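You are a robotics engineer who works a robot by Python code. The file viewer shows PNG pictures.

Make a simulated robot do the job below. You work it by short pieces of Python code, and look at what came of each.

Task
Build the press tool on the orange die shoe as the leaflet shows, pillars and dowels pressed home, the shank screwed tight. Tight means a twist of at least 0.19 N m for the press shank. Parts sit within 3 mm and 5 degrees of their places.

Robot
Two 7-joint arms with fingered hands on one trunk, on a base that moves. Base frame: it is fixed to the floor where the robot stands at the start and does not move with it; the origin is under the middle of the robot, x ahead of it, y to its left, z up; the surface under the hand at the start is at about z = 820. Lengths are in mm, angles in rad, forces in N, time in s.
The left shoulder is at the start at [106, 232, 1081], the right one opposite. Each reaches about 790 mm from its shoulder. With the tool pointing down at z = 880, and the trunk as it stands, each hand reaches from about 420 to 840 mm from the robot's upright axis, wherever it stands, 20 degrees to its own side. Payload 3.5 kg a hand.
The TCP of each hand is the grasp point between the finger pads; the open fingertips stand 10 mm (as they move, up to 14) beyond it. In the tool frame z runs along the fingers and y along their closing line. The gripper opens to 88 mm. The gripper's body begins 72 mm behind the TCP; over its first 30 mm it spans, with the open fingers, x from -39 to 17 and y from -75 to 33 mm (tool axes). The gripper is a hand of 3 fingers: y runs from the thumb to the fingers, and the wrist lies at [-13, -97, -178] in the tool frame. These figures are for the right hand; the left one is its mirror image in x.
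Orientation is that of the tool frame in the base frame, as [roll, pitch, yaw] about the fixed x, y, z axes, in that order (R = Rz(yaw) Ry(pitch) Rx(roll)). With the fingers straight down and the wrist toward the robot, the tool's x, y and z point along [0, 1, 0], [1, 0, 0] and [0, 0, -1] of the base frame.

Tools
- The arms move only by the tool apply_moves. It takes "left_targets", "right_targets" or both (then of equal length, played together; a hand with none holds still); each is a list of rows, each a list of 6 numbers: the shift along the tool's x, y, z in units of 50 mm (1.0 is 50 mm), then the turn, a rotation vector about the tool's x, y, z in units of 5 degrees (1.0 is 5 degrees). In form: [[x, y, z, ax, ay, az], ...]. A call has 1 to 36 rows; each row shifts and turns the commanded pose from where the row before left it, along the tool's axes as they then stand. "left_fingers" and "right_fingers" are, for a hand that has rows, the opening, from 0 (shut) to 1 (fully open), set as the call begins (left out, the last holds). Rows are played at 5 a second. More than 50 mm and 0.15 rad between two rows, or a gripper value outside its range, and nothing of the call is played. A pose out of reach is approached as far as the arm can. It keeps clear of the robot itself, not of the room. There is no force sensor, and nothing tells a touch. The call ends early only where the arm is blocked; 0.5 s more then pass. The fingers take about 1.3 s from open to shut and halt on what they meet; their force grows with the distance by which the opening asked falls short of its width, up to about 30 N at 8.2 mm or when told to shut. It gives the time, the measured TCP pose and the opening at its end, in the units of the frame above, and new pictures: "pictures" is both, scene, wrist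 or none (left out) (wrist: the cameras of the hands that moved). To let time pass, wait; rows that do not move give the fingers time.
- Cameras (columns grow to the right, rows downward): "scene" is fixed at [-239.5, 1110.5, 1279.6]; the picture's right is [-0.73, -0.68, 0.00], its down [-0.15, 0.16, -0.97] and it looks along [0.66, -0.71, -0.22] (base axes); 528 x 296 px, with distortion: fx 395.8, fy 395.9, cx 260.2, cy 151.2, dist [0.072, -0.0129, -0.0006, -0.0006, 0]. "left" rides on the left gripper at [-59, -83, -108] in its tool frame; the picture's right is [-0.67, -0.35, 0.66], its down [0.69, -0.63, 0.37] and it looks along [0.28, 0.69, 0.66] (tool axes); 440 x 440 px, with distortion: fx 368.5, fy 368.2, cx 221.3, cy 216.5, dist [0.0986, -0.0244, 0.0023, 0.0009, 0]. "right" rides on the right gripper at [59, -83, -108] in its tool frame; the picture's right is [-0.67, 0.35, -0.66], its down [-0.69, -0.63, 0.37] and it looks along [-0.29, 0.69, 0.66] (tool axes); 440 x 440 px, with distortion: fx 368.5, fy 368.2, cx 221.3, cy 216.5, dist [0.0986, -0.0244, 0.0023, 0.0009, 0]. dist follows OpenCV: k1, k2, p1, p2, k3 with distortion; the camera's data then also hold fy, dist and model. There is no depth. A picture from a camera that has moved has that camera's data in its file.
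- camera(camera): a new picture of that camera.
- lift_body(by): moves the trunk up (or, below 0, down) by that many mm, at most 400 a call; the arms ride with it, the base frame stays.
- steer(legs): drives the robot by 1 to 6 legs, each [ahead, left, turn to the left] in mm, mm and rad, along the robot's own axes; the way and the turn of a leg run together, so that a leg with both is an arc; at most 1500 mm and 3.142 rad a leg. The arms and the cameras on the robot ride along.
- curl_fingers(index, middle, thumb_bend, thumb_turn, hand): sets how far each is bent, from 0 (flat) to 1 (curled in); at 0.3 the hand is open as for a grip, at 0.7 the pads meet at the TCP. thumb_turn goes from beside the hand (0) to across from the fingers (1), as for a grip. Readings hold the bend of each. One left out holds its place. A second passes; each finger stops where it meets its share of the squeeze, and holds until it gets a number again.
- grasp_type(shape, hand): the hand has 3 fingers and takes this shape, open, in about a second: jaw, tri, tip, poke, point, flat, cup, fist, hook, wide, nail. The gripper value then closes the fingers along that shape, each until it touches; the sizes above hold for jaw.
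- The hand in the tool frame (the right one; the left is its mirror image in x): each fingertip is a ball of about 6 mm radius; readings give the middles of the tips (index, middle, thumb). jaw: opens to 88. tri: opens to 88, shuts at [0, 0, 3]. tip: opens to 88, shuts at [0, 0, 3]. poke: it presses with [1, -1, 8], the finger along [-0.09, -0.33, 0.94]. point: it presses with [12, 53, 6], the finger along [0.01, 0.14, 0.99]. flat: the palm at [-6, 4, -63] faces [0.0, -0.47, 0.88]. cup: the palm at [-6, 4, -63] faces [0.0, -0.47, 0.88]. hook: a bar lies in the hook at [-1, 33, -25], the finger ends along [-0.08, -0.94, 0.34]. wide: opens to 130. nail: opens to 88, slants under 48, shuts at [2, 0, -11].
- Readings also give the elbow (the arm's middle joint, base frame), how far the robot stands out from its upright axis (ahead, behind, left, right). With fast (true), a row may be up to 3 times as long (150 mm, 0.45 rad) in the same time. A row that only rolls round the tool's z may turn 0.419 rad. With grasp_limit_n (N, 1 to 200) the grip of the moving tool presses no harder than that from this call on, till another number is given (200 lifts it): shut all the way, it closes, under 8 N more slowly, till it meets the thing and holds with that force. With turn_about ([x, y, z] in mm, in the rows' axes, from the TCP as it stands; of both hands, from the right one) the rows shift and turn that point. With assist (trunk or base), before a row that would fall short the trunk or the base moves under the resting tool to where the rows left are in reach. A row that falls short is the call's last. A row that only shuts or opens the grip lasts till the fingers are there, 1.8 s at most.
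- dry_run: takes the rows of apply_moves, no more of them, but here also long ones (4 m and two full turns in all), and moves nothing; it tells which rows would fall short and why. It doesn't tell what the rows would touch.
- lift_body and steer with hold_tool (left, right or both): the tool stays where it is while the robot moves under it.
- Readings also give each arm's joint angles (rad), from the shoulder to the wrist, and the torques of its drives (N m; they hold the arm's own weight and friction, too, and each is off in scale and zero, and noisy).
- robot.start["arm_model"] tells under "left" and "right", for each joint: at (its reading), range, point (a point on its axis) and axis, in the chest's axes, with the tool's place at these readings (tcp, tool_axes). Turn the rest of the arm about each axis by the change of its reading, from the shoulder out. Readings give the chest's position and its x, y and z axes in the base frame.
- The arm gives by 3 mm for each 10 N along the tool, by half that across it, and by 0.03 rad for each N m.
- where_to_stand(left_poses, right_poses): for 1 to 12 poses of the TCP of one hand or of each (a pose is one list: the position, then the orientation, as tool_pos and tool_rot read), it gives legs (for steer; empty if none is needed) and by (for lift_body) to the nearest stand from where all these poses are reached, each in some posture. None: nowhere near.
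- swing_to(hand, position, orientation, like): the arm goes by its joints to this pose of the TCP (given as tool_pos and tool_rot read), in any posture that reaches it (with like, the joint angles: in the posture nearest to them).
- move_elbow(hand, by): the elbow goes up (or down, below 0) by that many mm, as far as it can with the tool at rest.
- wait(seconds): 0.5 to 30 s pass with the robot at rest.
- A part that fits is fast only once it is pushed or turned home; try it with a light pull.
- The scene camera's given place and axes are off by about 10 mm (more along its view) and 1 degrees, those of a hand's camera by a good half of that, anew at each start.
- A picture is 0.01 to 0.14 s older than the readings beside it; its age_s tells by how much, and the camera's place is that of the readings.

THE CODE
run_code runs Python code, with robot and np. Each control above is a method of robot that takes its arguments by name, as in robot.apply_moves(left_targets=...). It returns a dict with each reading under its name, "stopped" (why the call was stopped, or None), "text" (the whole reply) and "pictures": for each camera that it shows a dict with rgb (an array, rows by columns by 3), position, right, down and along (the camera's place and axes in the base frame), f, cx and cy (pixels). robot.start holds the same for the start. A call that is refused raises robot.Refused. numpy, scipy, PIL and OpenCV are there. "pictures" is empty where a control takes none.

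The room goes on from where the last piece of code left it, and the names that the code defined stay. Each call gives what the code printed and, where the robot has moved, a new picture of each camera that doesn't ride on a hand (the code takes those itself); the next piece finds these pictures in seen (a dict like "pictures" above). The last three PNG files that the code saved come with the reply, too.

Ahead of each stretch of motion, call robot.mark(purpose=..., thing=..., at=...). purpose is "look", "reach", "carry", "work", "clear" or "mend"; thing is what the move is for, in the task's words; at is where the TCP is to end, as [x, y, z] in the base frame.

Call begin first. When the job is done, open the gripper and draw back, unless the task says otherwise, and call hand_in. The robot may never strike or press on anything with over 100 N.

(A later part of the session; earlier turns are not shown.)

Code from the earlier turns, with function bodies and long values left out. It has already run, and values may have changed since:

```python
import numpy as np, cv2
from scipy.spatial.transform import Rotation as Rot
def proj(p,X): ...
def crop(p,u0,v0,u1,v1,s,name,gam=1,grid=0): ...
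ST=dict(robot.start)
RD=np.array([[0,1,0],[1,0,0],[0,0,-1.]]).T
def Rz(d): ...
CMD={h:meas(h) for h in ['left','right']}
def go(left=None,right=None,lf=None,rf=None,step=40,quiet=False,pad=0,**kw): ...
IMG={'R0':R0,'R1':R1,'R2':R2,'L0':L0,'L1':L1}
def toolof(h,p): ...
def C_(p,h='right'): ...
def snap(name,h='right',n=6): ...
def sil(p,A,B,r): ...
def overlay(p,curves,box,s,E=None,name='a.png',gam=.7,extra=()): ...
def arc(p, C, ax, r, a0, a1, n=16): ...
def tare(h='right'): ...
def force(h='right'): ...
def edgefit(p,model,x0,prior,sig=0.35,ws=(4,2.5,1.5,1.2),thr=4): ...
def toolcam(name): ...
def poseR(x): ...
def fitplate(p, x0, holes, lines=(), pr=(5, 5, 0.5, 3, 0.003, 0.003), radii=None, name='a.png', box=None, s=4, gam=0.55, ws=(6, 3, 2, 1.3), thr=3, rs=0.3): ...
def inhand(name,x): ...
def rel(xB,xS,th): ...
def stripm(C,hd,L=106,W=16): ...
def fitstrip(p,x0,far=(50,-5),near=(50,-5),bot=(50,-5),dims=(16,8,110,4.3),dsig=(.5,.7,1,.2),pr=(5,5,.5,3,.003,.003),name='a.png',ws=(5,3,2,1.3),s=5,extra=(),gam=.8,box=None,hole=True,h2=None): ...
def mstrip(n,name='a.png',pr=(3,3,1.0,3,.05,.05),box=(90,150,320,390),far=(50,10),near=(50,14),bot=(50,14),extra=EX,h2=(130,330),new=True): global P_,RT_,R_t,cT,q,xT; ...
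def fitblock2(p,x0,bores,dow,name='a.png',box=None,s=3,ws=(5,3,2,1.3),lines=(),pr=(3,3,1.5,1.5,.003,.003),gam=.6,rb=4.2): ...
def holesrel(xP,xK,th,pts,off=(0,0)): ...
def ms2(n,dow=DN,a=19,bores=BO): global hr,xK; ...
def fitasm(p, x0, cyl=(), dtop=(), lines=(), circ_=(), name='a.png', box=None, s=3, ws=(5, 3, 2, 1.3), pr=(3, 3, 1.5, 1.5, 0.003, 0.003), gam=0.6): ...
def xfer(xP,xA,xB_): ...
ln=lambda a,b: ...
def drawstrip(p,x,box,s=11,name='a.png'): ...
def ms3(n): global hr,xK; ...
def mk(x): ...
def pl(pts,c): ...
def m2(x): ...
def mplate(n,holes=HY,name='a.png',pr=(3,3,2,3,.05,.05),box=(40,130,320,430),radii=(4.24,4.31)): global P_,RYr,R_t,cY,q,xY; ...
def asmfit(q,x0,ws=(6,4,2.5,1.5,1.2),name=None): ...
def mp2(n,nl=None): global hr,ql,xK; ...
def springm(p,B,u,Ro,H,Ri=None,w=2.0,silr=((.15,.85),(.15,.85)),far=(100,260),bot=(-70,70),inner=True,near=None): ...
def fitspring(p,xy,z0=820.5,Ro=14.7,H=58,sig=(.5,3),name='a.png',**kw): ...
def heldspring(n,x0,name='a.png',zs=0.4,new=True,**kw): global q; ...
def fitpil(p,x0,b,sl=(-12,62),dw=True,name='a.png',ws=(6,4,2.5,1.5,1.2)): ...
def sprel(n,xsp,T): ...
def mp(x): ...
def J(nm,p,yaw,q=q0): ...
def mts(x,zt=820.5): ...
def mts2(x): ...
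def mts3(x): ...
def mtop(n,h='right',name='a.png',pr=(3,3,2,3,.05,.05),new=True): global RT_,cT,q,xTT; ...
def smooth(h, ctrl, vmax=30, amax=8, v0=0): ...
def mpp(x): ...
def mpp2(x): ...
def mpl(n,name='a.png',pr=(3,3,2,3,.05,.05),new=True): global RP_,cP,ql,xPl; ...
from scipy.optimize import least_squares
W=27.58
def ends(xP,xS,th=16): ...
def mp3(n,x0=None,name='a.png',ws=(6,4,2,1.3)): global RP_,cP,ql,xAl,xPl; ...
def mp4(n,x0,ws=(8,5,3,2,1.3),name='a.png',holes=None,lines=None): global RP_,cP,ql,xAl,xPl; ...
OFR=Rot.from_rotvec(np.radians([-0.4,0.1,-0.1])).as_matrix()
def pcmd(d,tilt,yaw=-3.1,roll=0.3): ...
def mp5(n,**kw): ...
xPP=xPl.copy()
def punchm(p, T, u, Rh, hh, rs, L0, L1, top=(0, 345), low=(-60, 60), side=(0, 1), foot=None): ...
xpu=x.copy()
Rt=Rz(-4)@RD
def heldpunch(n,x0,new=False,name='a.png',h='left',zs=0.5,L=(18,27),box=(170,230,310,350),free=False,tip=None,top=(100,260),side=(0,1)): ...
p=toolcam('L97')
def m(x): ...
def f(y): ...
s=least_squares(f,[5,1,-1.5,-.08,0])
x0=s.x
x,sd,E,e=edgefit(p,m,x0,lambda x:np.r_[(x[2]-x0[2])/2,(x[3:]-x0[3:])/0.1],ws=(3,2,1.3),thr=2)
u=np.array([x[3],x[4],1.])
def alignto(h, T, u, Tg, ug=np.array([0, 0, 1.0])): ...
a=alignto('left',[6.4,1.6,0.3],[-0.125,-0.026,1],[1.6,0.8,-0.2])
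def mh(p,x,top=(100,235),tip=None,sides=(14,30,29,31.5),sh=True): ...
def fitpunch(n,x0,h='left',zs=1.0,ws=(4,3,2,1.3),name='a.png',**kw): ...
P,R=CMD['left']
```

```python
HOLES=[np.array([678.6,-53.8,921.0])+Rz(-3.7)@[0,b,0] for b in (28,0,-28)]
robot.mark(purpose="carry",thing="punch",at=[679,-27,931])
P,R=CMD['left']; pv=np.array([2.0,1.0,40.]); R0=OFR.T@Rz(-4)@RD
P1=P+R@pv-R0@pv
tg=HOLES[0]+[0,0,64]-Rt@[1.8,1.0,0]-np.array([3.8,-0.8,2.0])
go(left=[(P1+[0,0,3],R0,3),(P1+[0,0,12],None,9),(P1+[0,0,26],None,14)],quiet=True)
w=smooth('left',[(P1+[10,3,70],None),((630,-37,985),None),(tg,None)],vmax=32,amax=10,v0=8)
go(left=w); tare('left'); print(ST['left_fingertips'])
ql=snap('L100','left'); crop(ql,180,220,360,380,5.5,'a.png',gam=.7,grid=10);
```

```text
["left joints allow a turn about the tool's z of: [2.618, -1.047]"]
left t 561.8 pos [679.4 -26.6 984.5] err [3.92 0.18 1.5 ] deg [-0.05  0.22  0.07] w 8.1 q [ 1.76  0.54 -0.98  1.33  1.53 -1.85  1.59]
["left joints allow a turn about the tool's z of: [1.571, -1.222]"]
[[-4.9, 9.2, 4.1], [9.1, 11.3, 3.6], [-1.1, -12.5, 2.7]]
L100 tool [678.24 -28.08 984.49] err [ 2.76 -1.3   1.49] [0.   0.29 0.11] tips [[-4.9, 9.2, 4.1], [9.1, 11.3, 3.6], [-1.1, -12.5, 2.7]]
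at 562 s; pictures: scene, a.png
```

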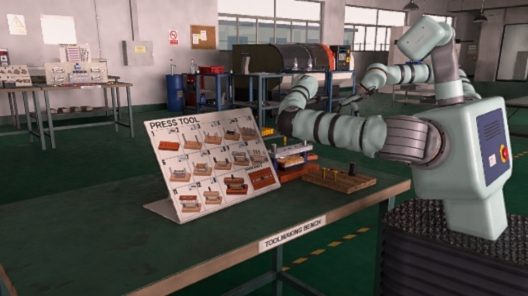

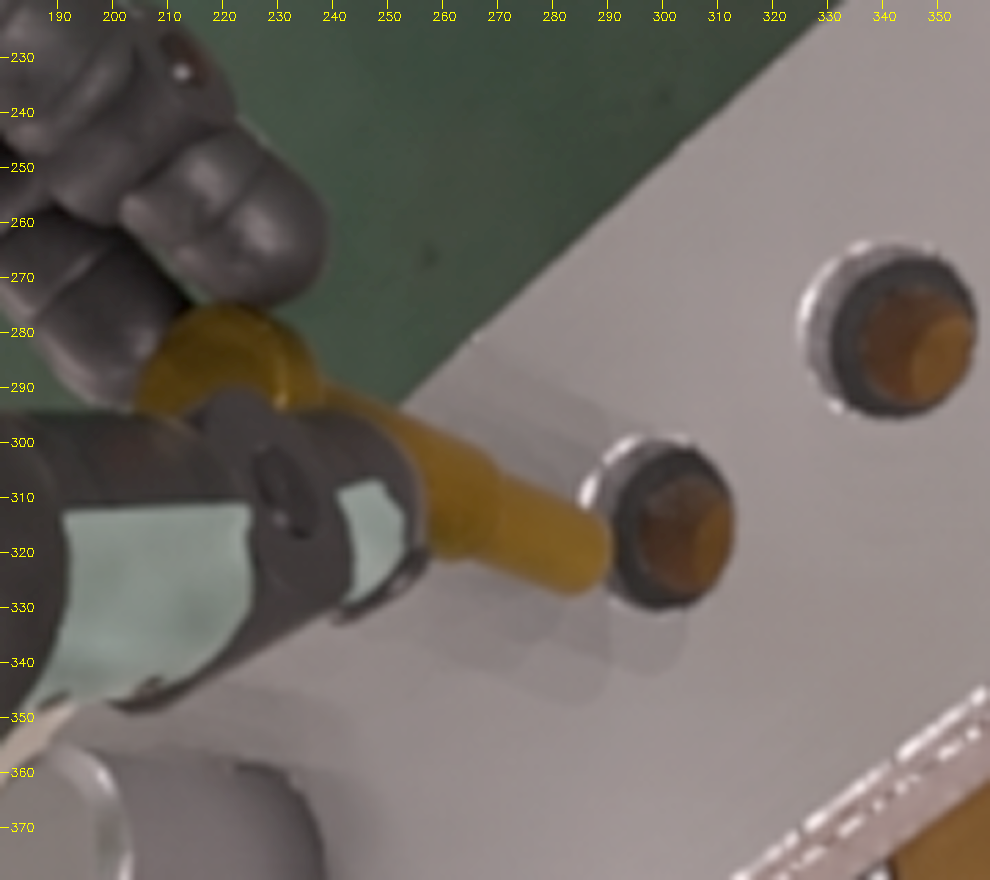

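```python
p=toolcam('L100')
def mh2(p,x,L,sides=((14,30),(28,31)),top=(95,185),near=(20,70)):
    u=-np.array([x[3],x[4],1.]); u/=np.linalg.norm(u); T=x[:3]
    out=[arc(p,T-u*0.2,u,7.35,*top,14),arc(p,T-u*0.75,u,7.5,*near,8)]
    o=sil(p,T-u*30,T,4.85); out+=[T+o[i]-np.linspace(*sides[i],8)[:,None]*u for i in (0,1)]
    out.append(arc(p,T-u*32,u,4.9,-50,50,8))
    for o in sil(p,T-u*50,T,3.95): out.append(T+o-np.linspace(36,L-2,10)[:,None]*u)
    out.append(arc(p,T-u*(L-0.4),u,3.85,-70,70,10))
    return out
def f(y):
    u=-np.array([y[3],y[4],1.]); u/=np.linalg.norm(u)
    return np.r_[(proj(p,np.array([y[:3],y[:3]-u*32,y[:3]-u*y[5]]))-[[217.5,292.5],[262,310.5],[283.5,319.5]]).ravel(),(y[2]-0)/1,(y[5]-52)/3]
s=least_squares(f,[2,1,0,0,0,52]); x0=s.x; print(x0)
m=lambda x:mh2(p,x,x[5])
x,sd,E,e=edgefit(p,m,x0,lambda x:np.r_[(x[2]-x0[2])/2,(x[3:5]-x0[3:5])/0.1,(x[5]-x0[5])/4],ws=(3,2,1.3),thr=2); print(x[:3],np.degrees(x[3:5]),x[5],sd.round(2),e)
overlay(p,m(x),(190,255,320,345),7,E,name='a.png'); xh=x.copy()
u=np.array([x[3],x[4],1.]); u/=np.linalg.norm(u); print('tip',x[:3]+u*x[5])
xPP2=fitplate(ql,xPP[:6],[(0,0,0),(0,-28,0),(0,28,0,200,400)],lines=[((W,-50,0),(W,25,0)),((-W-.5,-20,-16),(-W-.5,40,-16))],radii=[7.9],pr=(3,3,1,1,.003,.003),ws=(6,4,2,1.3),name='b.png',box=(240,200,440,440),s=3.5,rs=.1,gam=.8); inhand('L100',xPP2)
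q=snap('R225'); crop(q,20,0,200,120,5,'c.png',gam=.7,grid=20);
```

```text
[ 2.36 -0.12 -0.01  0.05  0.01 51.3 ]
[4.78 3.48 3.53] [ 1.55 -1.98] 50.92624401522886 [0.31 0.51 0.59 0.   0.01 0.28] 0.21818767056922236
tip [ 6.16  1.72 54.41]
plate [679.45 -54.45 921.54] yaw -3.72 tilt [-0.03 -1.04] r [7.74] sd [0.09 0.04 0.18 0.1 ] [0.16 0.15] e 0.16
in tool [-26.65   3.19  62.76] rel [-1.26 -0.35 -0.08]
R225 tool [ 556.6  -247.87 1010.44] err [ 4.6  -2.87  0.44] [ 0.   -0.25 -0.2 ] tips [[4.9, 43.0, 4.1], [-9.1, 42.6, 3.0], [0.9, -43.3, 2.7]]
at 562 s; pictures: a.png, b.png, c.png
```

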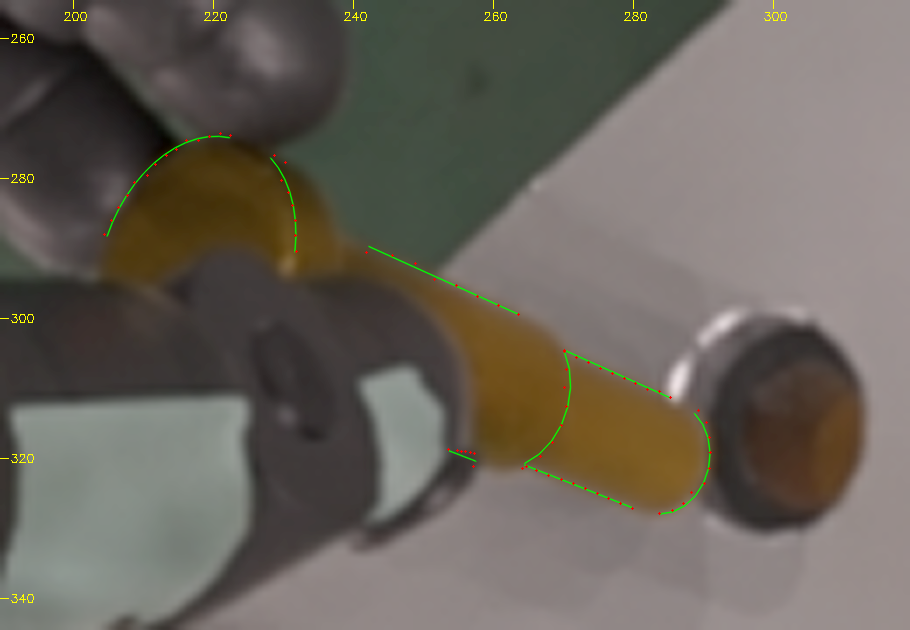

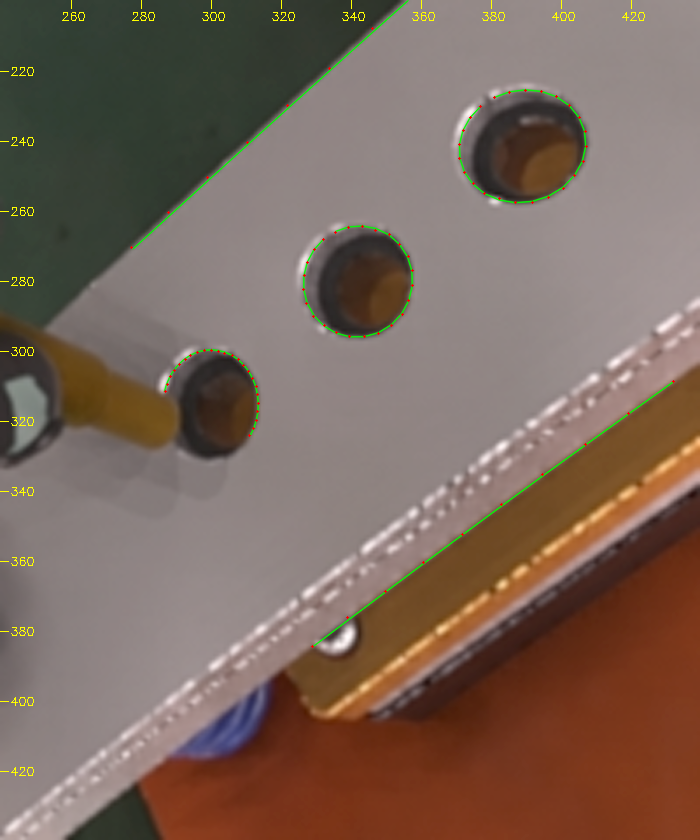

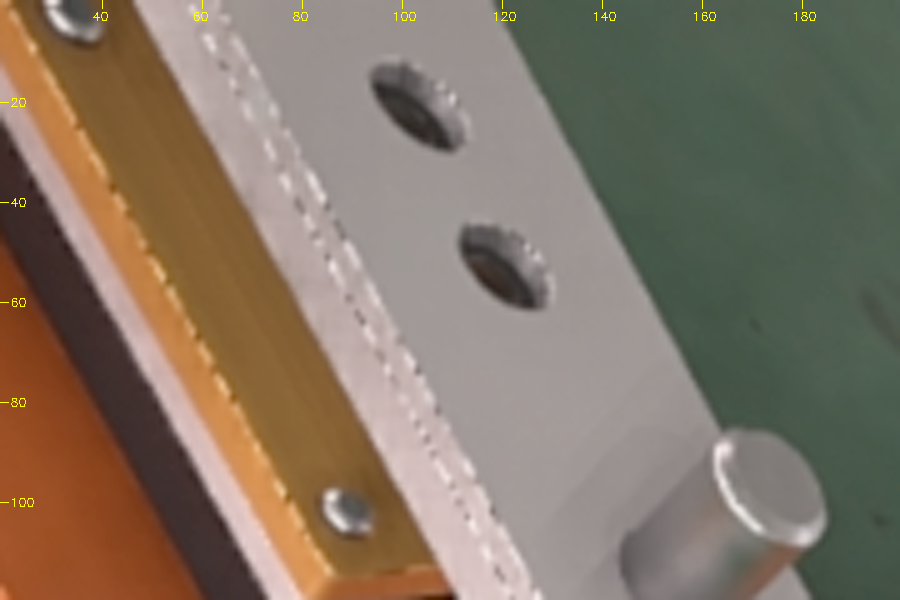

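```python
def fitheld(n,x0,L=51.3,name='a.png',ws=(3,2,1.3),tip=True,ys=0.25,**kw):
    if n not in IMG: snap(n,'left')
    p=toolcam(n); x0=np.array(x0[:5],float); m=lambda x:mh2(p,x,L,**kw)[:(None if tip else 5)]
    x,sd,E,e=edgefit(p,m,x0,lambda x:np.r_[(x[1]-0.4)/ys,(x[3:5]-x0[3:5])/0.1],ws=ws,thr=2)
    u=np.array([x[3],x[4],1.]); u/=np.linalg.norm(u); print('head',x[:3],'tilt',np.degrees(x[3:5]),'tip',x[:3]+u*L,round(e,2))
    if name: overlay(p,m(x),(190,255,320,345),7,E,name=name)
    return x
def holein(n,b,x0,name='b.png',hs=None):
    ql=C_(IMG[n],'left'); P_,R_t=toolof('left',IMG[n])
    hs=hs or [(0,k,0) for k in (28,0,-28) if k<b]
    x=fitplate(ql,x0[:6],hs,lines=[((W,b-70,0),(W,b-10,0)),((-W-.5,b-45,-16),(-W-.5,b+10,-16))],radii=[7.8],pr=(3,3,1,1,.003,.003),ws=(6,4,2,1.3),name=name,box=(200,160,440,440),s=3.2,rs=.1,gam=.8)
    c=R_t.T@(x[:3]+poseR(x)@[0,b,0]-P_); v=R_t.T@[0,0,-1.]; print('hole in tool',c,'down',np.degrees(v[:2])); return x,c,v
def aimpunch(xh,c,v,depth,L=51.3,rot=True):
    # brings the tip to the hole's axis, depth below the plate's top, with the punch along v
    P,R=CMD['left']; u=np.array([xh[3],xh[4],1.]); u/=np.linalg.norm(u); tip=xh[:3]+u*L; ax=np.cross(u,v)
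    dR=Rot.from_rotvec(ax).as_matrix() if rot else np.eye(3); return P+R@(c+v*depth-dR@tip), R@dR
xh=fitheld('L100',[2.4,0.2,0.2,0.05,0.01])
P_,R_t=toolof('left',IMG['L100']); c=R_t.T@(xPP2[:3]+poseR(xPP2)@[0,28,0]-P_); v=R_t.T@[0,0,-1.]
a=aimpunch(xh,c,v,-0.5); print(a[0]-CMD['left'][0])
go(left=[(a[0],a[1],4)])
xh=fitheld('L101',xh); xPP2,c,v=holein('L101',28,xPP2); print(ST['left_fingertips'])
```

```text
head [3.19 0.84 0.55] tilt [ 2.12 -0.34] tip [ 5.09  0.53 51.82] 0.31
[  2.03  -1.54 -10.46]
left t 562.9 pos [682.4 -28.2 973.3] err [4.89 0.12 0.76] deg [-0.37 -0.12 -0.02] w 8.1 q [ 1.72  0.55 -0.96  1.36  1.48 -1.79  1.59]
["left joints allow a turn about the tool's z of: [1.571, -1.222]"]
L101 tool [681.1  -28.91 971.73] err [ 3.59 -0.59 -0.82] [-0.18 -0.03  0.08] tips [[-4.9, 9.2, 4.1], [9.1, 11.3, 3.6], [-1.1, -12.5, 2.7]]
head [3.22 0.8  0.44] tilt [ 2.42 -0.53] tip [ 5.38  0.32 51.69] 0.28
plate [679.57 -54.13 919.5 ] yaw -3.99 tilt [-0.1  -1.36] r [7.72] sd [0.1  0.04 0.21 0.11] [0.16 0.15] e 0.15
hole in tool [ 4.82 -0.37 52.08] down [ 2.28 -0.67]
[[-4.9, 9.2, 4.1], [9.1, 11.3, 3.6], [-1.1, -12.5, 2.7]]
at 563 s; pictures: scene, a.png, b.png
```

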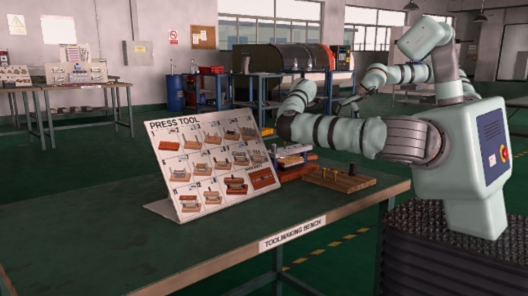

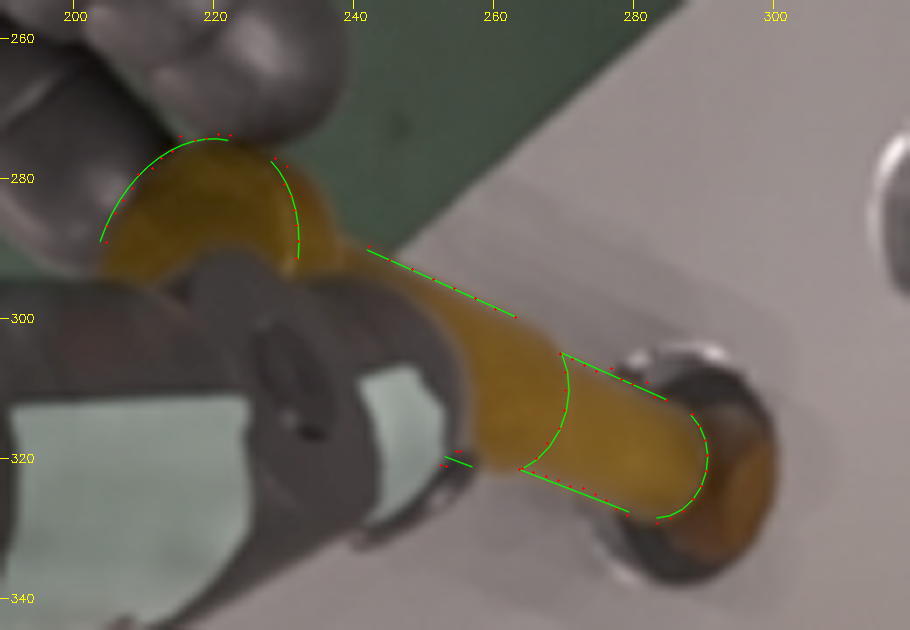

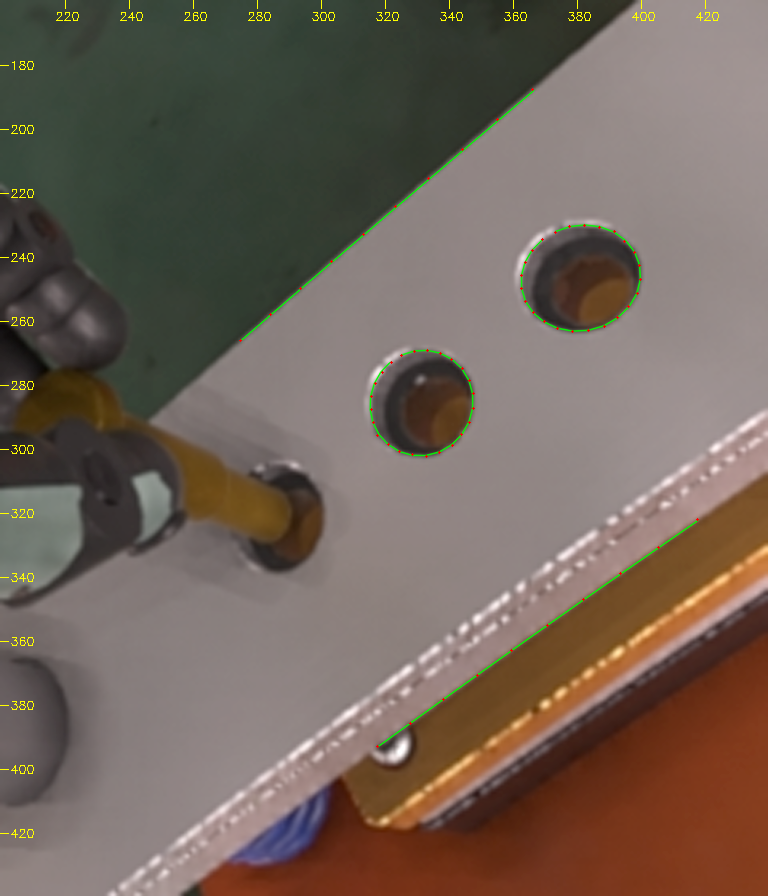

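```python
a=aimpunch(xh,c+[0.2,0.3,0],v,21,rot=False)
go(left=[(a[0],a[1],6)]); force('left')
def fitheld2(n,x0,vis,name='a.png'):
    # only the upper part is seen: vis = how far down from the head's top
    if n not in IMG: snap(n,'left')
    p=toolcam(n); x0=np.array(x0[:5],float)
    def m(x):
        c_=mh2(p,x,51.3,sides=((14,min(30,vis)),(min(27,vis-3),min(31,vis)))); return c_[:4]
    x,sd,E,e=edgefit(p,m,x0,lambda x:np.r_[(x[1]-x0[1])/.25,(x[3:5]-x0[3:5])/0.03],ws=(3,2,1.3),thr=2); print('head',x[:3],'tilt',np.degrees(x[3:5]),round(e,2))
    overlay(p,m(x),(190,255,320,345),7,E,name=name,extra=mh2(p,x0,51.3)[:4]); return x
x2=fitheld2('L102',xh,29); xPP2,c,v=holein('L102',28,xPP2); u=np.array([x2[3],x2[4],1.]); print('axis at plate top',x2[:3]+u*(c[2]-x2[2]))
```

```text
left t 564.4 pos [681.9 -29.3 953.5] err [ 4.82 -0.7   2.34] deg [-0.37 -0.12 -0.02] w 8.1 q [ 1.68  0.55 -0.98  1.38  1.44 -1.76  1.59]
["left joints allow a turn about the tool's z of: [1.571, -1.222]"]
force on thing ~ [-0.4  0.   0.6] dtau [ 0.48 -0.46  0.16  0.07 -0.03 -0.05 -0.05]
L102 tool [680.78 -28.65 953.13] err [ 3.69 -0.05  1.96] [-0.26  0.06  0.02] tips [[-4.9, 9.2, 4.1], [9.1, 11.3, 3.6], [-1.1, -12.5, 2.7]]
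head [3.15 1.   0.92] tilt [2.31 0.05] 0.34
plate [679.55 -53.16 920.42] yaw -3.87 tilt [-0.16 -1.6 ] r [7.74] sd [0.09 0.04 0.17 0.12] [0.16 0.14] e 0.14
hole in tool [ 4.81  0.1  32.57] down [ 2.36 -0.58]
axis at plate top [ 4.42  1.03 32.57]
at 564 s; pictures: scene, a.png, b.png
```

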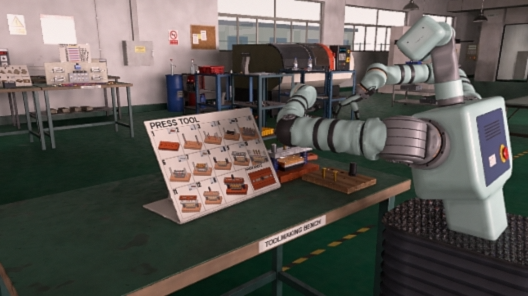

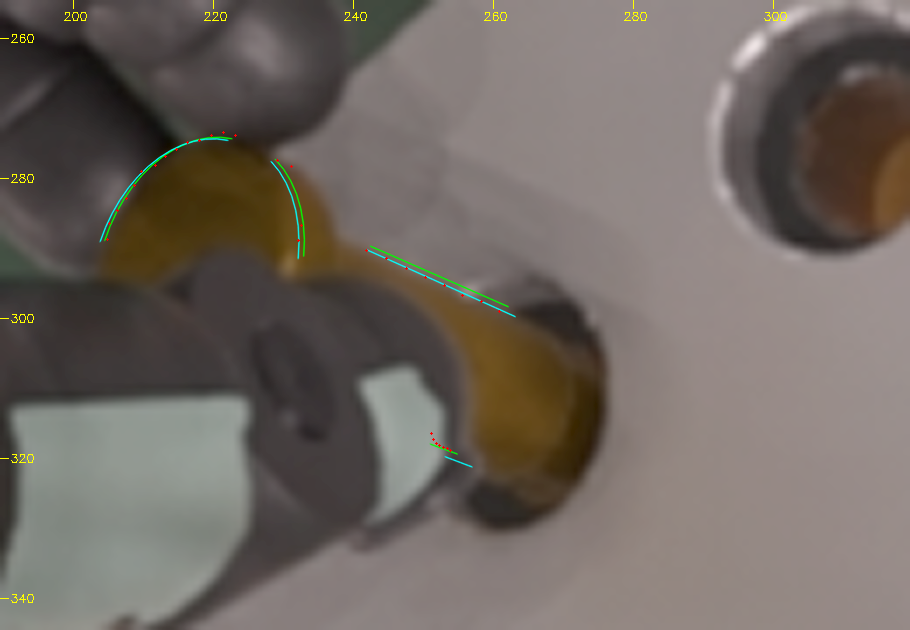

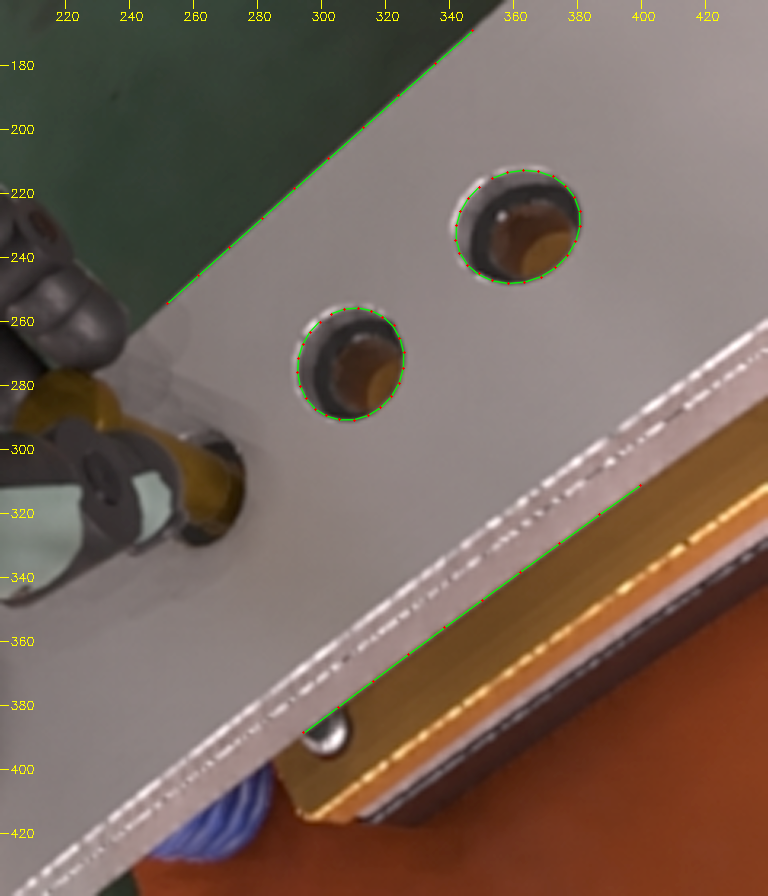

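```python
P,R=CMD['left']
go(left=[(P+R@[0.3,0,0]+[0,0,-10],None,4)]); F=force('left')
x2=fitheld2('L103',xh,24); print(ST['left_fingertips'])
```

```text
left t 565.4 pos [681.4 -28.1 943.2] err [4.3  0.2  2.05] deg [-0.37 -0.12 -0.02] w 8.1 q [ 1.66  0.55 -0.98  1.38  1.42 -1.74  1.59]
["left joints allow a turn about the tool's z of: [1.571, -1.222]"]
force on thing ~ [-0.4  0.4  0.3] dtau [ 0.03  0.    0.13 -0.03  0.01 -0.08 -0.01]
L103 tool [680.55 -29.12 942.83] err [ 3.44 -0.82  1.68] [-0.24  0.13  0.02] tips [[-4.9, 9.2, 4.1], [9.1, 11.3, 3.6], [-1.1, -12.5, 2.7]]
head [ 3.04  0.74 -0.07] tilt [-0.32 -5.41] 0.17
[[-4.9, 9.2, 4.1], [9.1, 11.3, 3.6], [-1.1, -12.5, 2.7]]
at 565 s; pictures: scene, a.png
```

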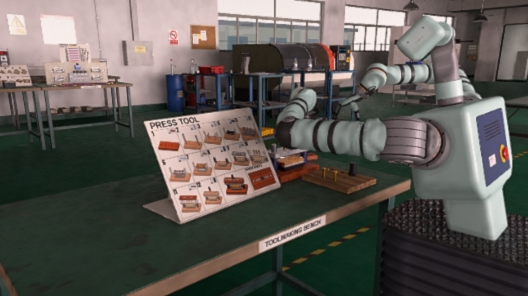

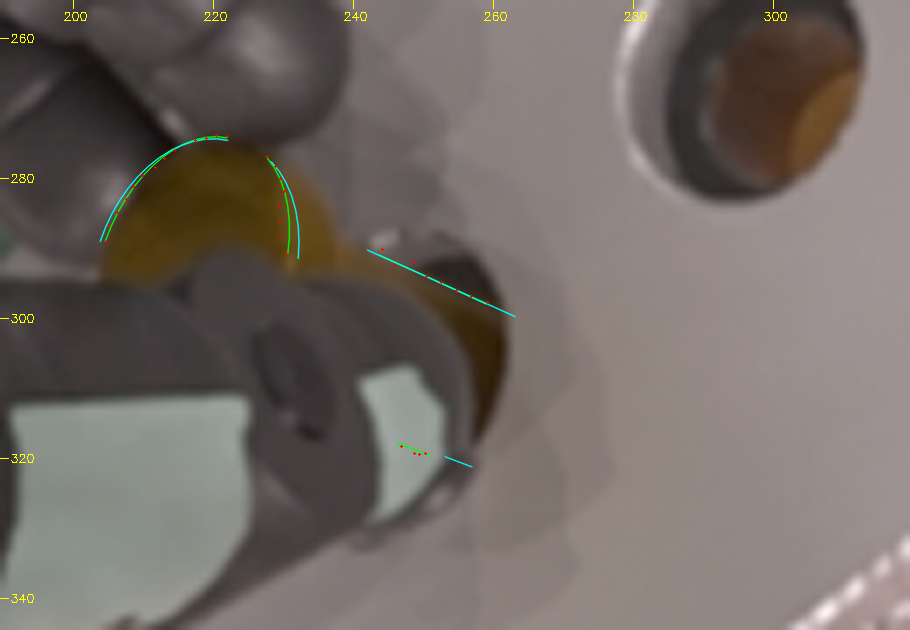

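```python
P,R=CMD['left']
go(left=[(P+[0,0,-10.8],None,5)],quiet=True); force('left')
robot.mark(purpose="clear",thing="punch",at=[665,-35,965])
go(left=[(CMD['left'][0],None)],lf=0.3,quiet=True)
go(left=[(P+[-4,-1,18],R0,16)])
ql=snap('L104','left'); crop(ql,180,200,360,360,5.5,'a.png',gam=.7,grid=10);
```

```text
["left joints allow a turn about the tool's z of: [1.571, -1.222]"]
force on thing ~ [ 0.2 -0.4  0.5] dtau [ 0.07 -0.36  0.34  0.17 -0.09  0.04 -0.03]
["left joints allow a turn about the tool's z of: [1.571, -1.222]"]
left t 568.6 pos [677.2 -30.9 962.5] err [ 4.1  -1.6   3.35] deg [-0.24 -0.12  0.13] w 25.2 q [ 1.71  0.53 -0.99  1.36  1.47 -1.82  1.61]
["left joints allow a turn about the tool's z of: [1.571, -1.222]"]
L104 tool [677.41 -30.47 960.96] err [ 4.31 -1.17  1.8 ] [-0.34 -0.17  0.08] tips [[-5.2, 19.1, 4.2], [9.0, 19.4, 2.9], [0.5, -20.1, 3.0]]
at 569 s; pictures: scene, a.png
```

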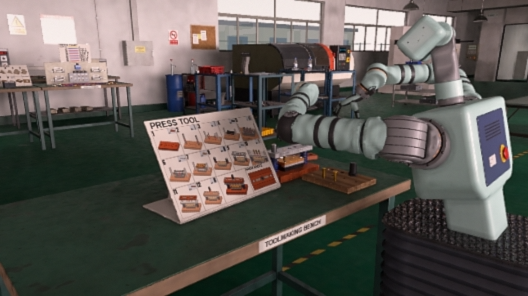

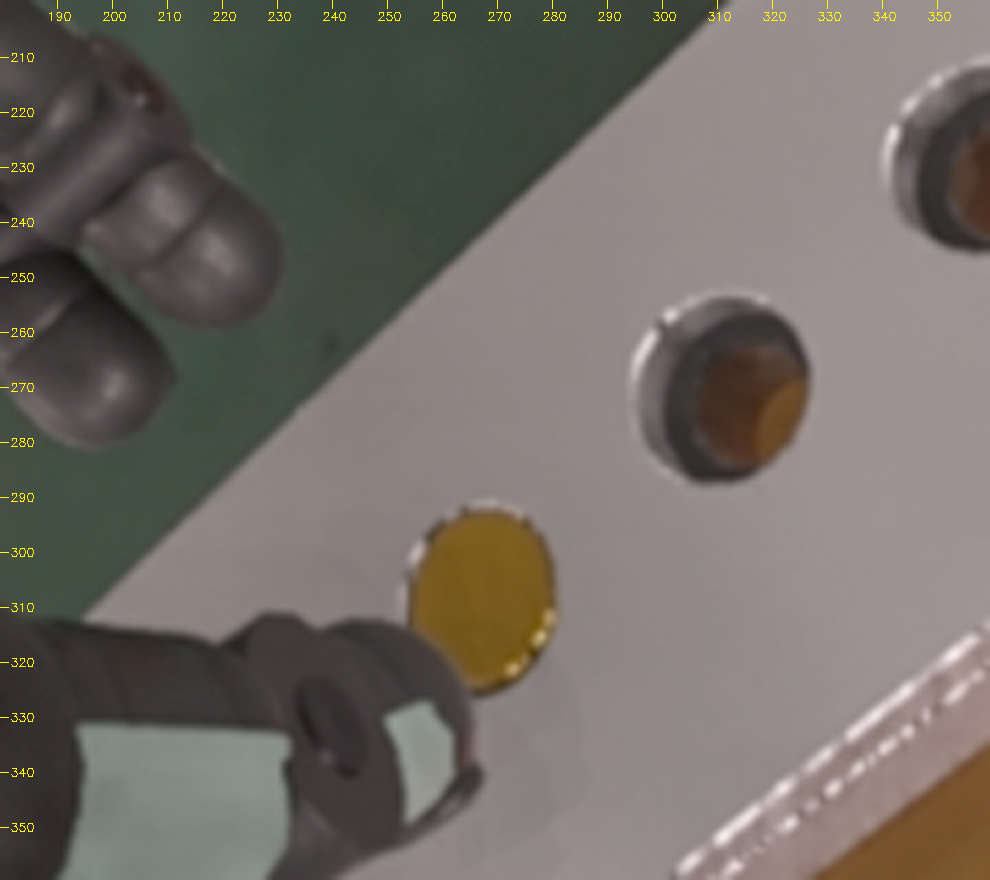

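```python
robot.mark(purpose="reach",thing="punch",at=[518,-50,875])
OFL=np.array([3.3,-0.8,1.9])
tg=np.r_[xpu[2:4],875.6]-Rt@[1.8,0.8,0]-OFL
w=smooth('left',[((620,-38,955),R0),(tg+[8,1,32],R0),(tg+[0,0,12],R0),(tg,R0)],vmax=34,amax=8,v0=6)
go(left=w)
xh=fitpunch('L105',[1.8,0.8,-0.5,0,0])
```

```text
left t 570.7 pos [519.3 -49.9 876.5] err [5.38 1.1  2.8 ] deg [-0.36 -0.22 -0.04] w 25.2 q [ 1.62  0.59 -1.22  2.    1.53 -2.07  2.31]
["left joints allow a turn about the tool's z of: [2.793, -0.524]"]
L105 tool [516.51 -51.5  874.59] err [ 2.59 -0.5   0.89] [-0.44 -0.11 -0.01] tips [[-5.2, 19.1, 4.2], [9.0, 19.4, 2.9], [0.5, -20.1, 3.0]]
head top [1.69 1.77 1.04] tilt [-0.64  0.62] [0.19 0.26 0.33] 0.14
at 571 s; pictures: scene, a.png
```

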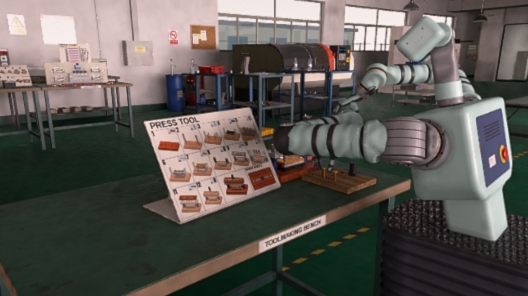

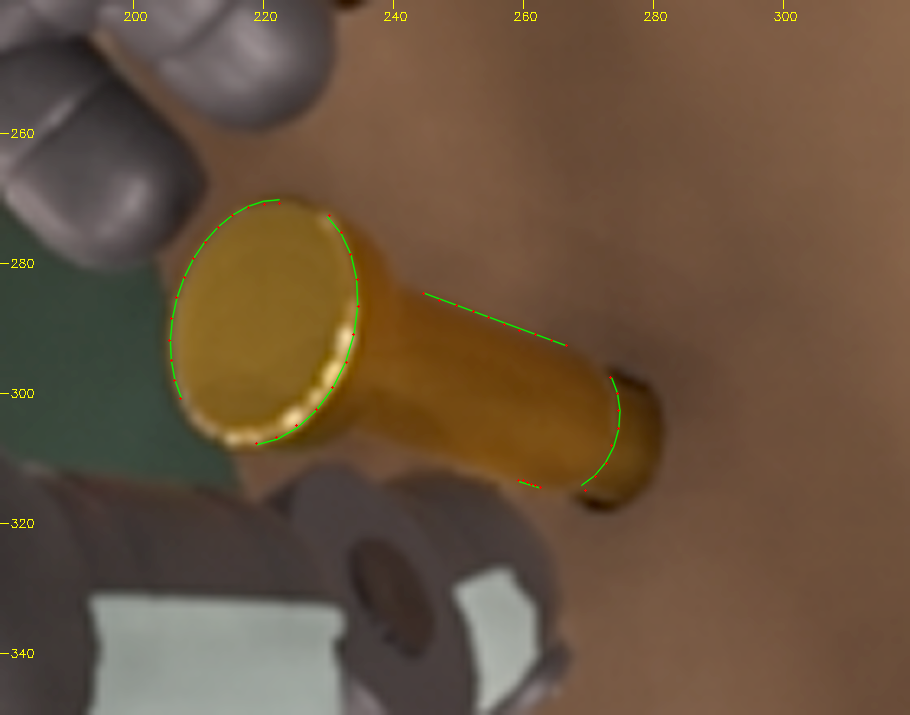

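```python
P,R=CMD['left']
go(left=[(P+R@[-0.1,0.6,1.6],None)],quiet=True)
go(left=[(CMD['left'][0],None)],lf=0.11,grasp_limit_n=12,quiet=True); print(ST['left_fingertips'],ST['left_bend'],ST['left_gripper_width'])
xh=fitpunch('L106',[2,0.8,-1,0,0],top=(100,175),sides=(22,31,22,31),name='c.png')
ok=abs(xh[0]-2)<2.5 and xh[2]<0.8 and abs(np.degrees(xh[3:]).max())<5
if ok:
    robot.mark(purpose="carry",thing="punch",at=[679,-54,931])
    P1=CMD['left'][0]
    tg=np.array([679.5,-53.6,920.5+51.5+5])-Rt@[2.5,0.5,0]-np.array([4.0,-0.7,1.8])
    w=[(P1+[0,0,5],None),(P1+[0,0,15],None),(P1+[0,0,30],None)]
    CM=CMD['left']; CMD['left']=(w[-1][0],CM[1]); w+=smooth('left',[(P1+[18,0,68],None),((620,-53,982),None),(tg,None)],vmax=34,amax=10,v0=10); CMD['left']=CM
    go(left=w); tare('left'); print(ST['left_fingertips'])
    xh=fitheld('L107',[2.6,0.6,0.3,0.02,0],ws=(5,3,2,1.3)); xPP2,c,v=holein('L107',0,xPP2,hs=[(0,-28,0),(0,-85,0,0,1)][:1])
```

```text
["left joints allow a turn about the tool's z of: [2.793, -0.524]"]
["left joints allow a turn about the tool's z of: [2.793, -0.524]"]
[[-4.6, 9.8, 3.1], [9.1, 12.1, 3.0], [-0.1, -12.0, 2.7]] [0.67, 0.65, 0.65, 1.0] 10.5
L106 tool [517.99 -51.91 875.91] err [ 3.47 -0.78  3.81] [-0.29 -0.23 -0.08] tips [[-4.6, 9.8, 3.1], [9.1, 12.1, 3.0], [-0.1, -12.0, 2.7]]
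head top [ 3.61  1.7  -0.46] tilt [-2.83 -0.7 ] [0.6  0.79 0.81] 0.19
left t 574.9 pos [680.7 -55.9 977. ] err [ 5.87 -0.54  1.8 ] deg [-0.24 -0.06  0.07] w 9.0 q [ 1.77  0.46 -0.98  1.26  1.48 -1.84  1.6 ]
["left joints allow a turn about the tool's z of: [1.571, -1.047]"]
[[-4.6, 9.8, 3.1], [9.9, 11.9, 2.9], [-0.1, -12.0, 2.7]]
L107 tool [680.76 -54.99 977.83] err [5.94 0.37 2.63] [-0.32 -0.07  0.04] tips [[-4.6, 9.8, 3.1], [9.9, 11.9, 2.9], [-0.1, -12.0, 2.7]]
head [ 3.73  0.71 -1.14] tilt [1.03 0.71] tip [ 4.66  1.35 50.15] 0.32
plate [679.89 -53.1  922.1 ] yaw -3.77 tilt [-0.25 -1.78] r [7.7] sd [0.11 0.07 0.27 0.15] [0.16 0.15] e 0.12
hole in tool [ 1.73 -1.15 55.73] down [-0.09 -0.16]
at 575 s; pictures: scene, c.png, a.png, b.png
```

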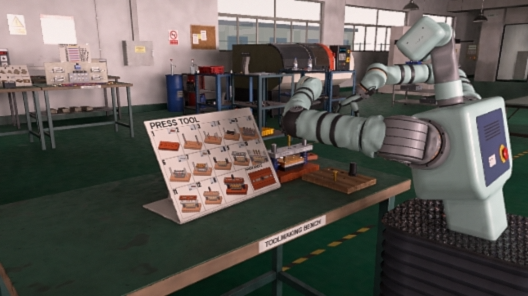

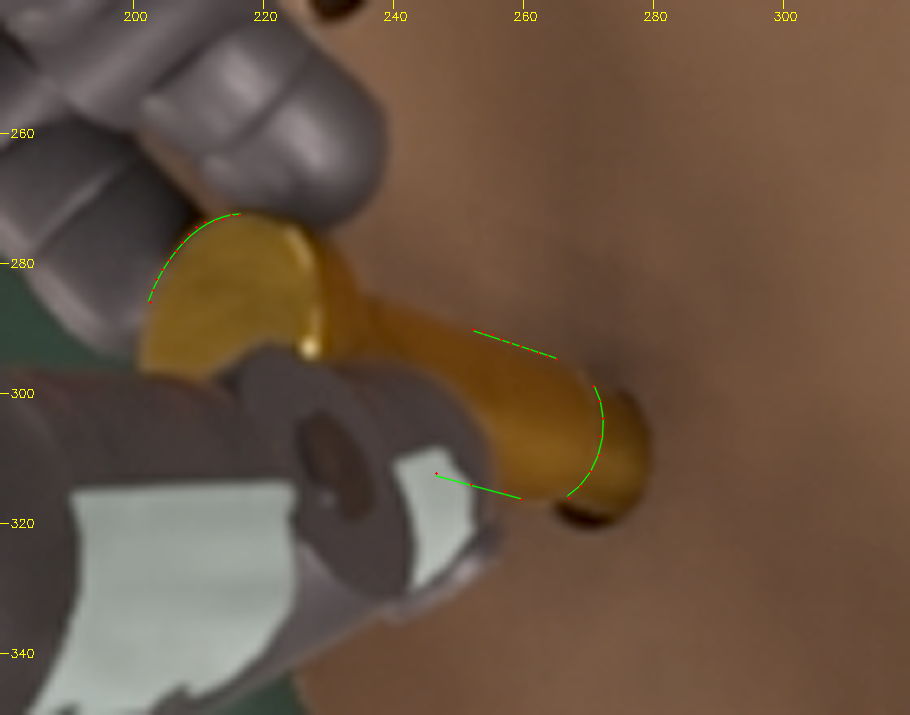

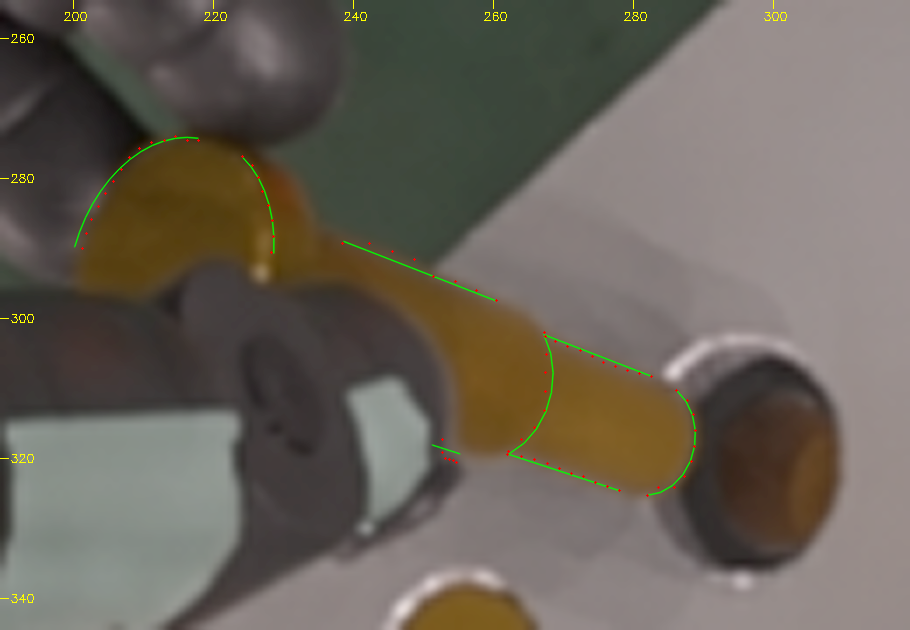

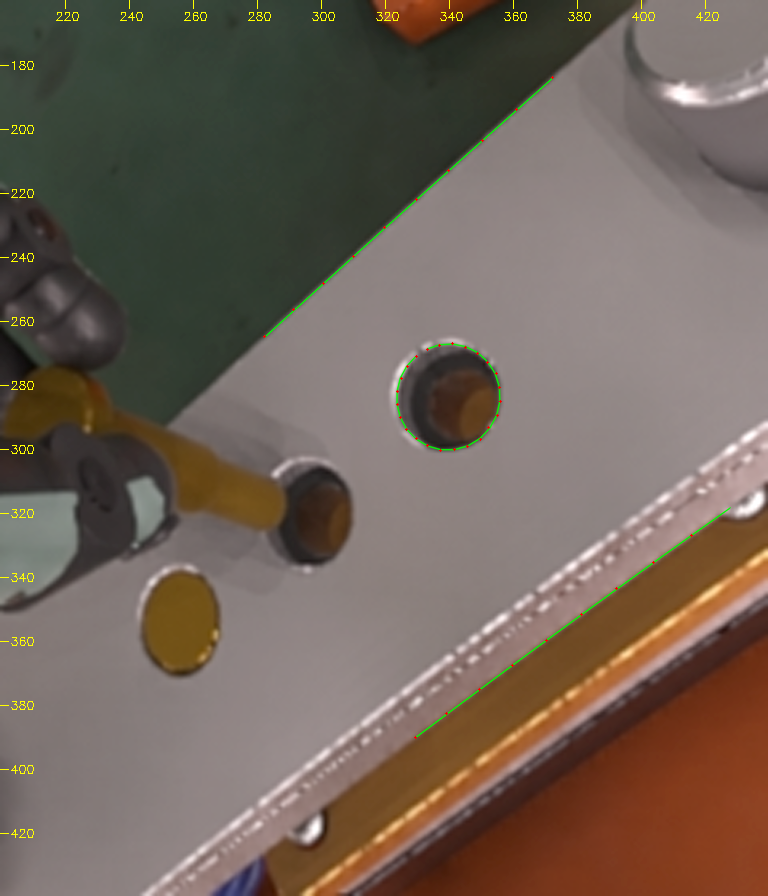

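```python
xPP2,c,v=holein('L107',0,xPP2,hs=[(0,-28,0),(0,28,0),(0,0,0,190,400)],name=None)
a=aimpunch(xh,c+[0.2+0.3,0.3+0.3,0],v,0.5); print(a[0]-CMD['left'][0])
go(left=[(a[0],a[1],3)])
xh=fitheld('L108',xh); xPP2,c,v=holein('L108',0,xPP2,hs=[(0,-28,0),(0,28,0,150,330),(0,0,0,190,400)])
```

```text
plate [679.85 -53.08 922.1 ] yaw -3.71 tilt [-0.24 -1.88] r [7.7] sd [0.08 0.06 0.16 0.09] [0.13 0.14] e 0.13
hole in tool [ 1.75 -1.2  55.73] down [-0.09 -0.16]
[-1.27 -1.3  -5.99]
left t 576.1 pos [678.1 -57.4 972. ] err [ 4.54 -0.74  2.79] deg [-0.04 -0.19  0.07] w 8.0 q [ 1.76  0.46 -0.98  1.26  1.49 -1.83  1.6 ]
["left joints allow a turn about the tool's z of: [1.571, -1.047]"]
L108 tool [677.61 -57.16 970.1 ] err [ 4.05 -0.5   0.89] [0.   0.09 0.  ] tips [[-5.3, 8.5, 3.2], [9.5, 12.4, 4.0], [-0.1, -12.0, 2.7]]
head [ 3.95  0.77 -0.37] tilt [-0.65  0.72] tip [ 3.37  1.41 50.92] 0.26
plate [679.54 -53.81 919.75] yaw -3.81 tilt [-0.28 -1.89] r [7.71] sd [0.08 0.06 0.16 0.09] [0.13 0.14] e 0.13
hole in tool [ 4.11  2.47 50.27] down [0.72 0.88]
at 576 s; pictures: scene, a.png, b.png
```

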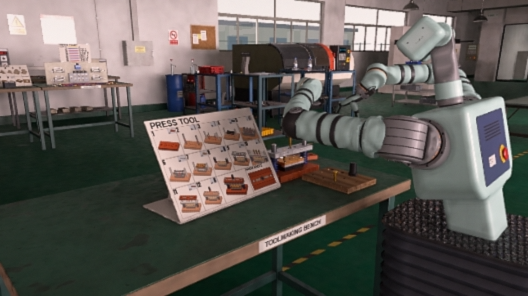

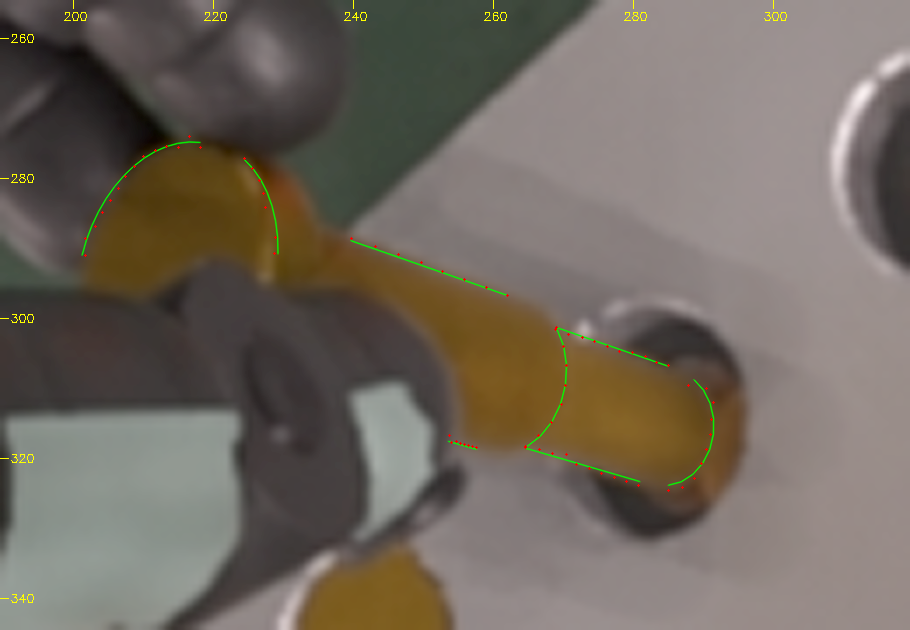

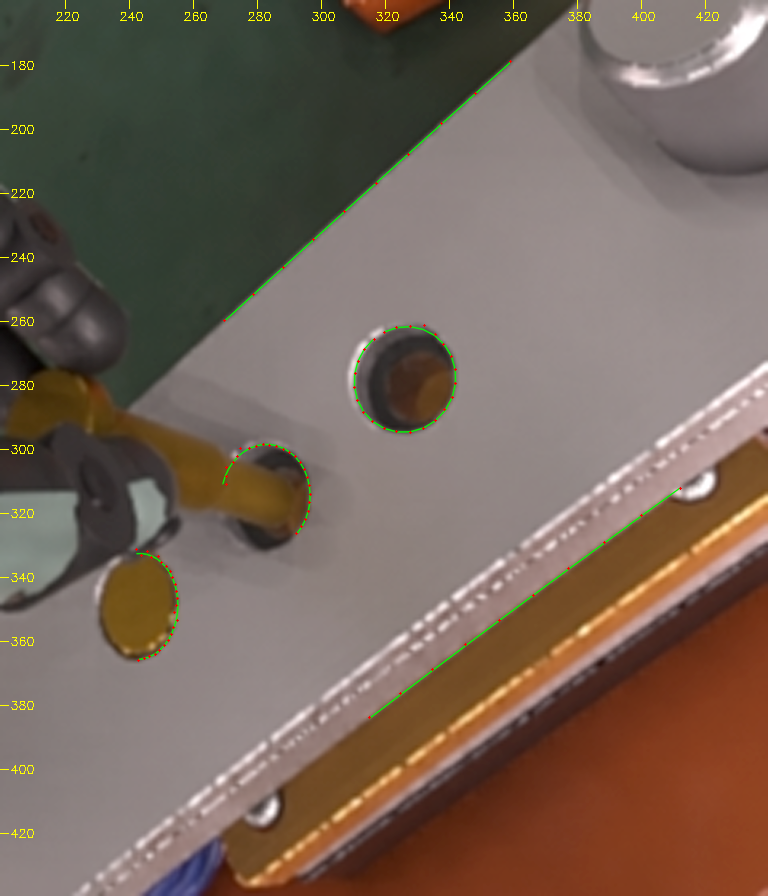

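```python
a=aimpunch(xh,c+[0.05,0.05,0],v,2.0); b=aimpunch(xh,c+[0.05,0.05,0],v,21)
go(left=[(a[0],a[1],3),(b[0],b[1],7)]); force('left'); print(ST['left_fingertips'])
x2=fitheld2('L109',xh,29); xPP2,c,v=holein('L109',0,xPP2,hs=[(0,-28,0),(0,0,0,190,400)]); u=np.array([x2[3],x2[4],1.]); print('axis at plate top',x2[:3]+u*(c[2]-x2[2]))
```

```text
left t 577.4 pos [679.4 -58.  950.8] err [ 4.87 -0.85  2.05] deg [-0.21 -0.19  0.06] w 11.7 q [ 1.73  0.45 -1.    1.27  1.45 -1.81  1.6 ]
["left joints allow a turn about the tool's z of: [1.571, -1.047]"]
force on thing ~ [-1.6  0.6  0.7] dtau [ 0.07 -0.06  0.36  0.07  0.19 -0.08  0.  ]
[[-5.3, 8.5, 3.2], [8.6, 11.9, 3.0], [-0.7, -12.1, 2.1]]
L109 tool [679.91 -58.91 950.26] err [ 5.37 -1.77  1.51] [-0.29 -0.18  0.01] tips [[-5.3, 8.5, 3.2], [8.6, 11.9, 3.0], [-0.7, -12.1, 2.1]]
head [ 3.72  0.74 -0.74] tilt [-2.49 -1.89] 0.17
plate [680.57 -55.27 920.25] yaw -3.98 tilt [-0.37 -1.88] r [7.72] sd [0.09 0.06 0.17 0.13] [0.15 0.14] e 0.11
hole in tool [ 3.48  0.64 30.03] down [-0.38  0.43]
axis at plate top [ 2.38 -0.27 30.03]
at 577 s; pictures: scene, a.png, b.png
```

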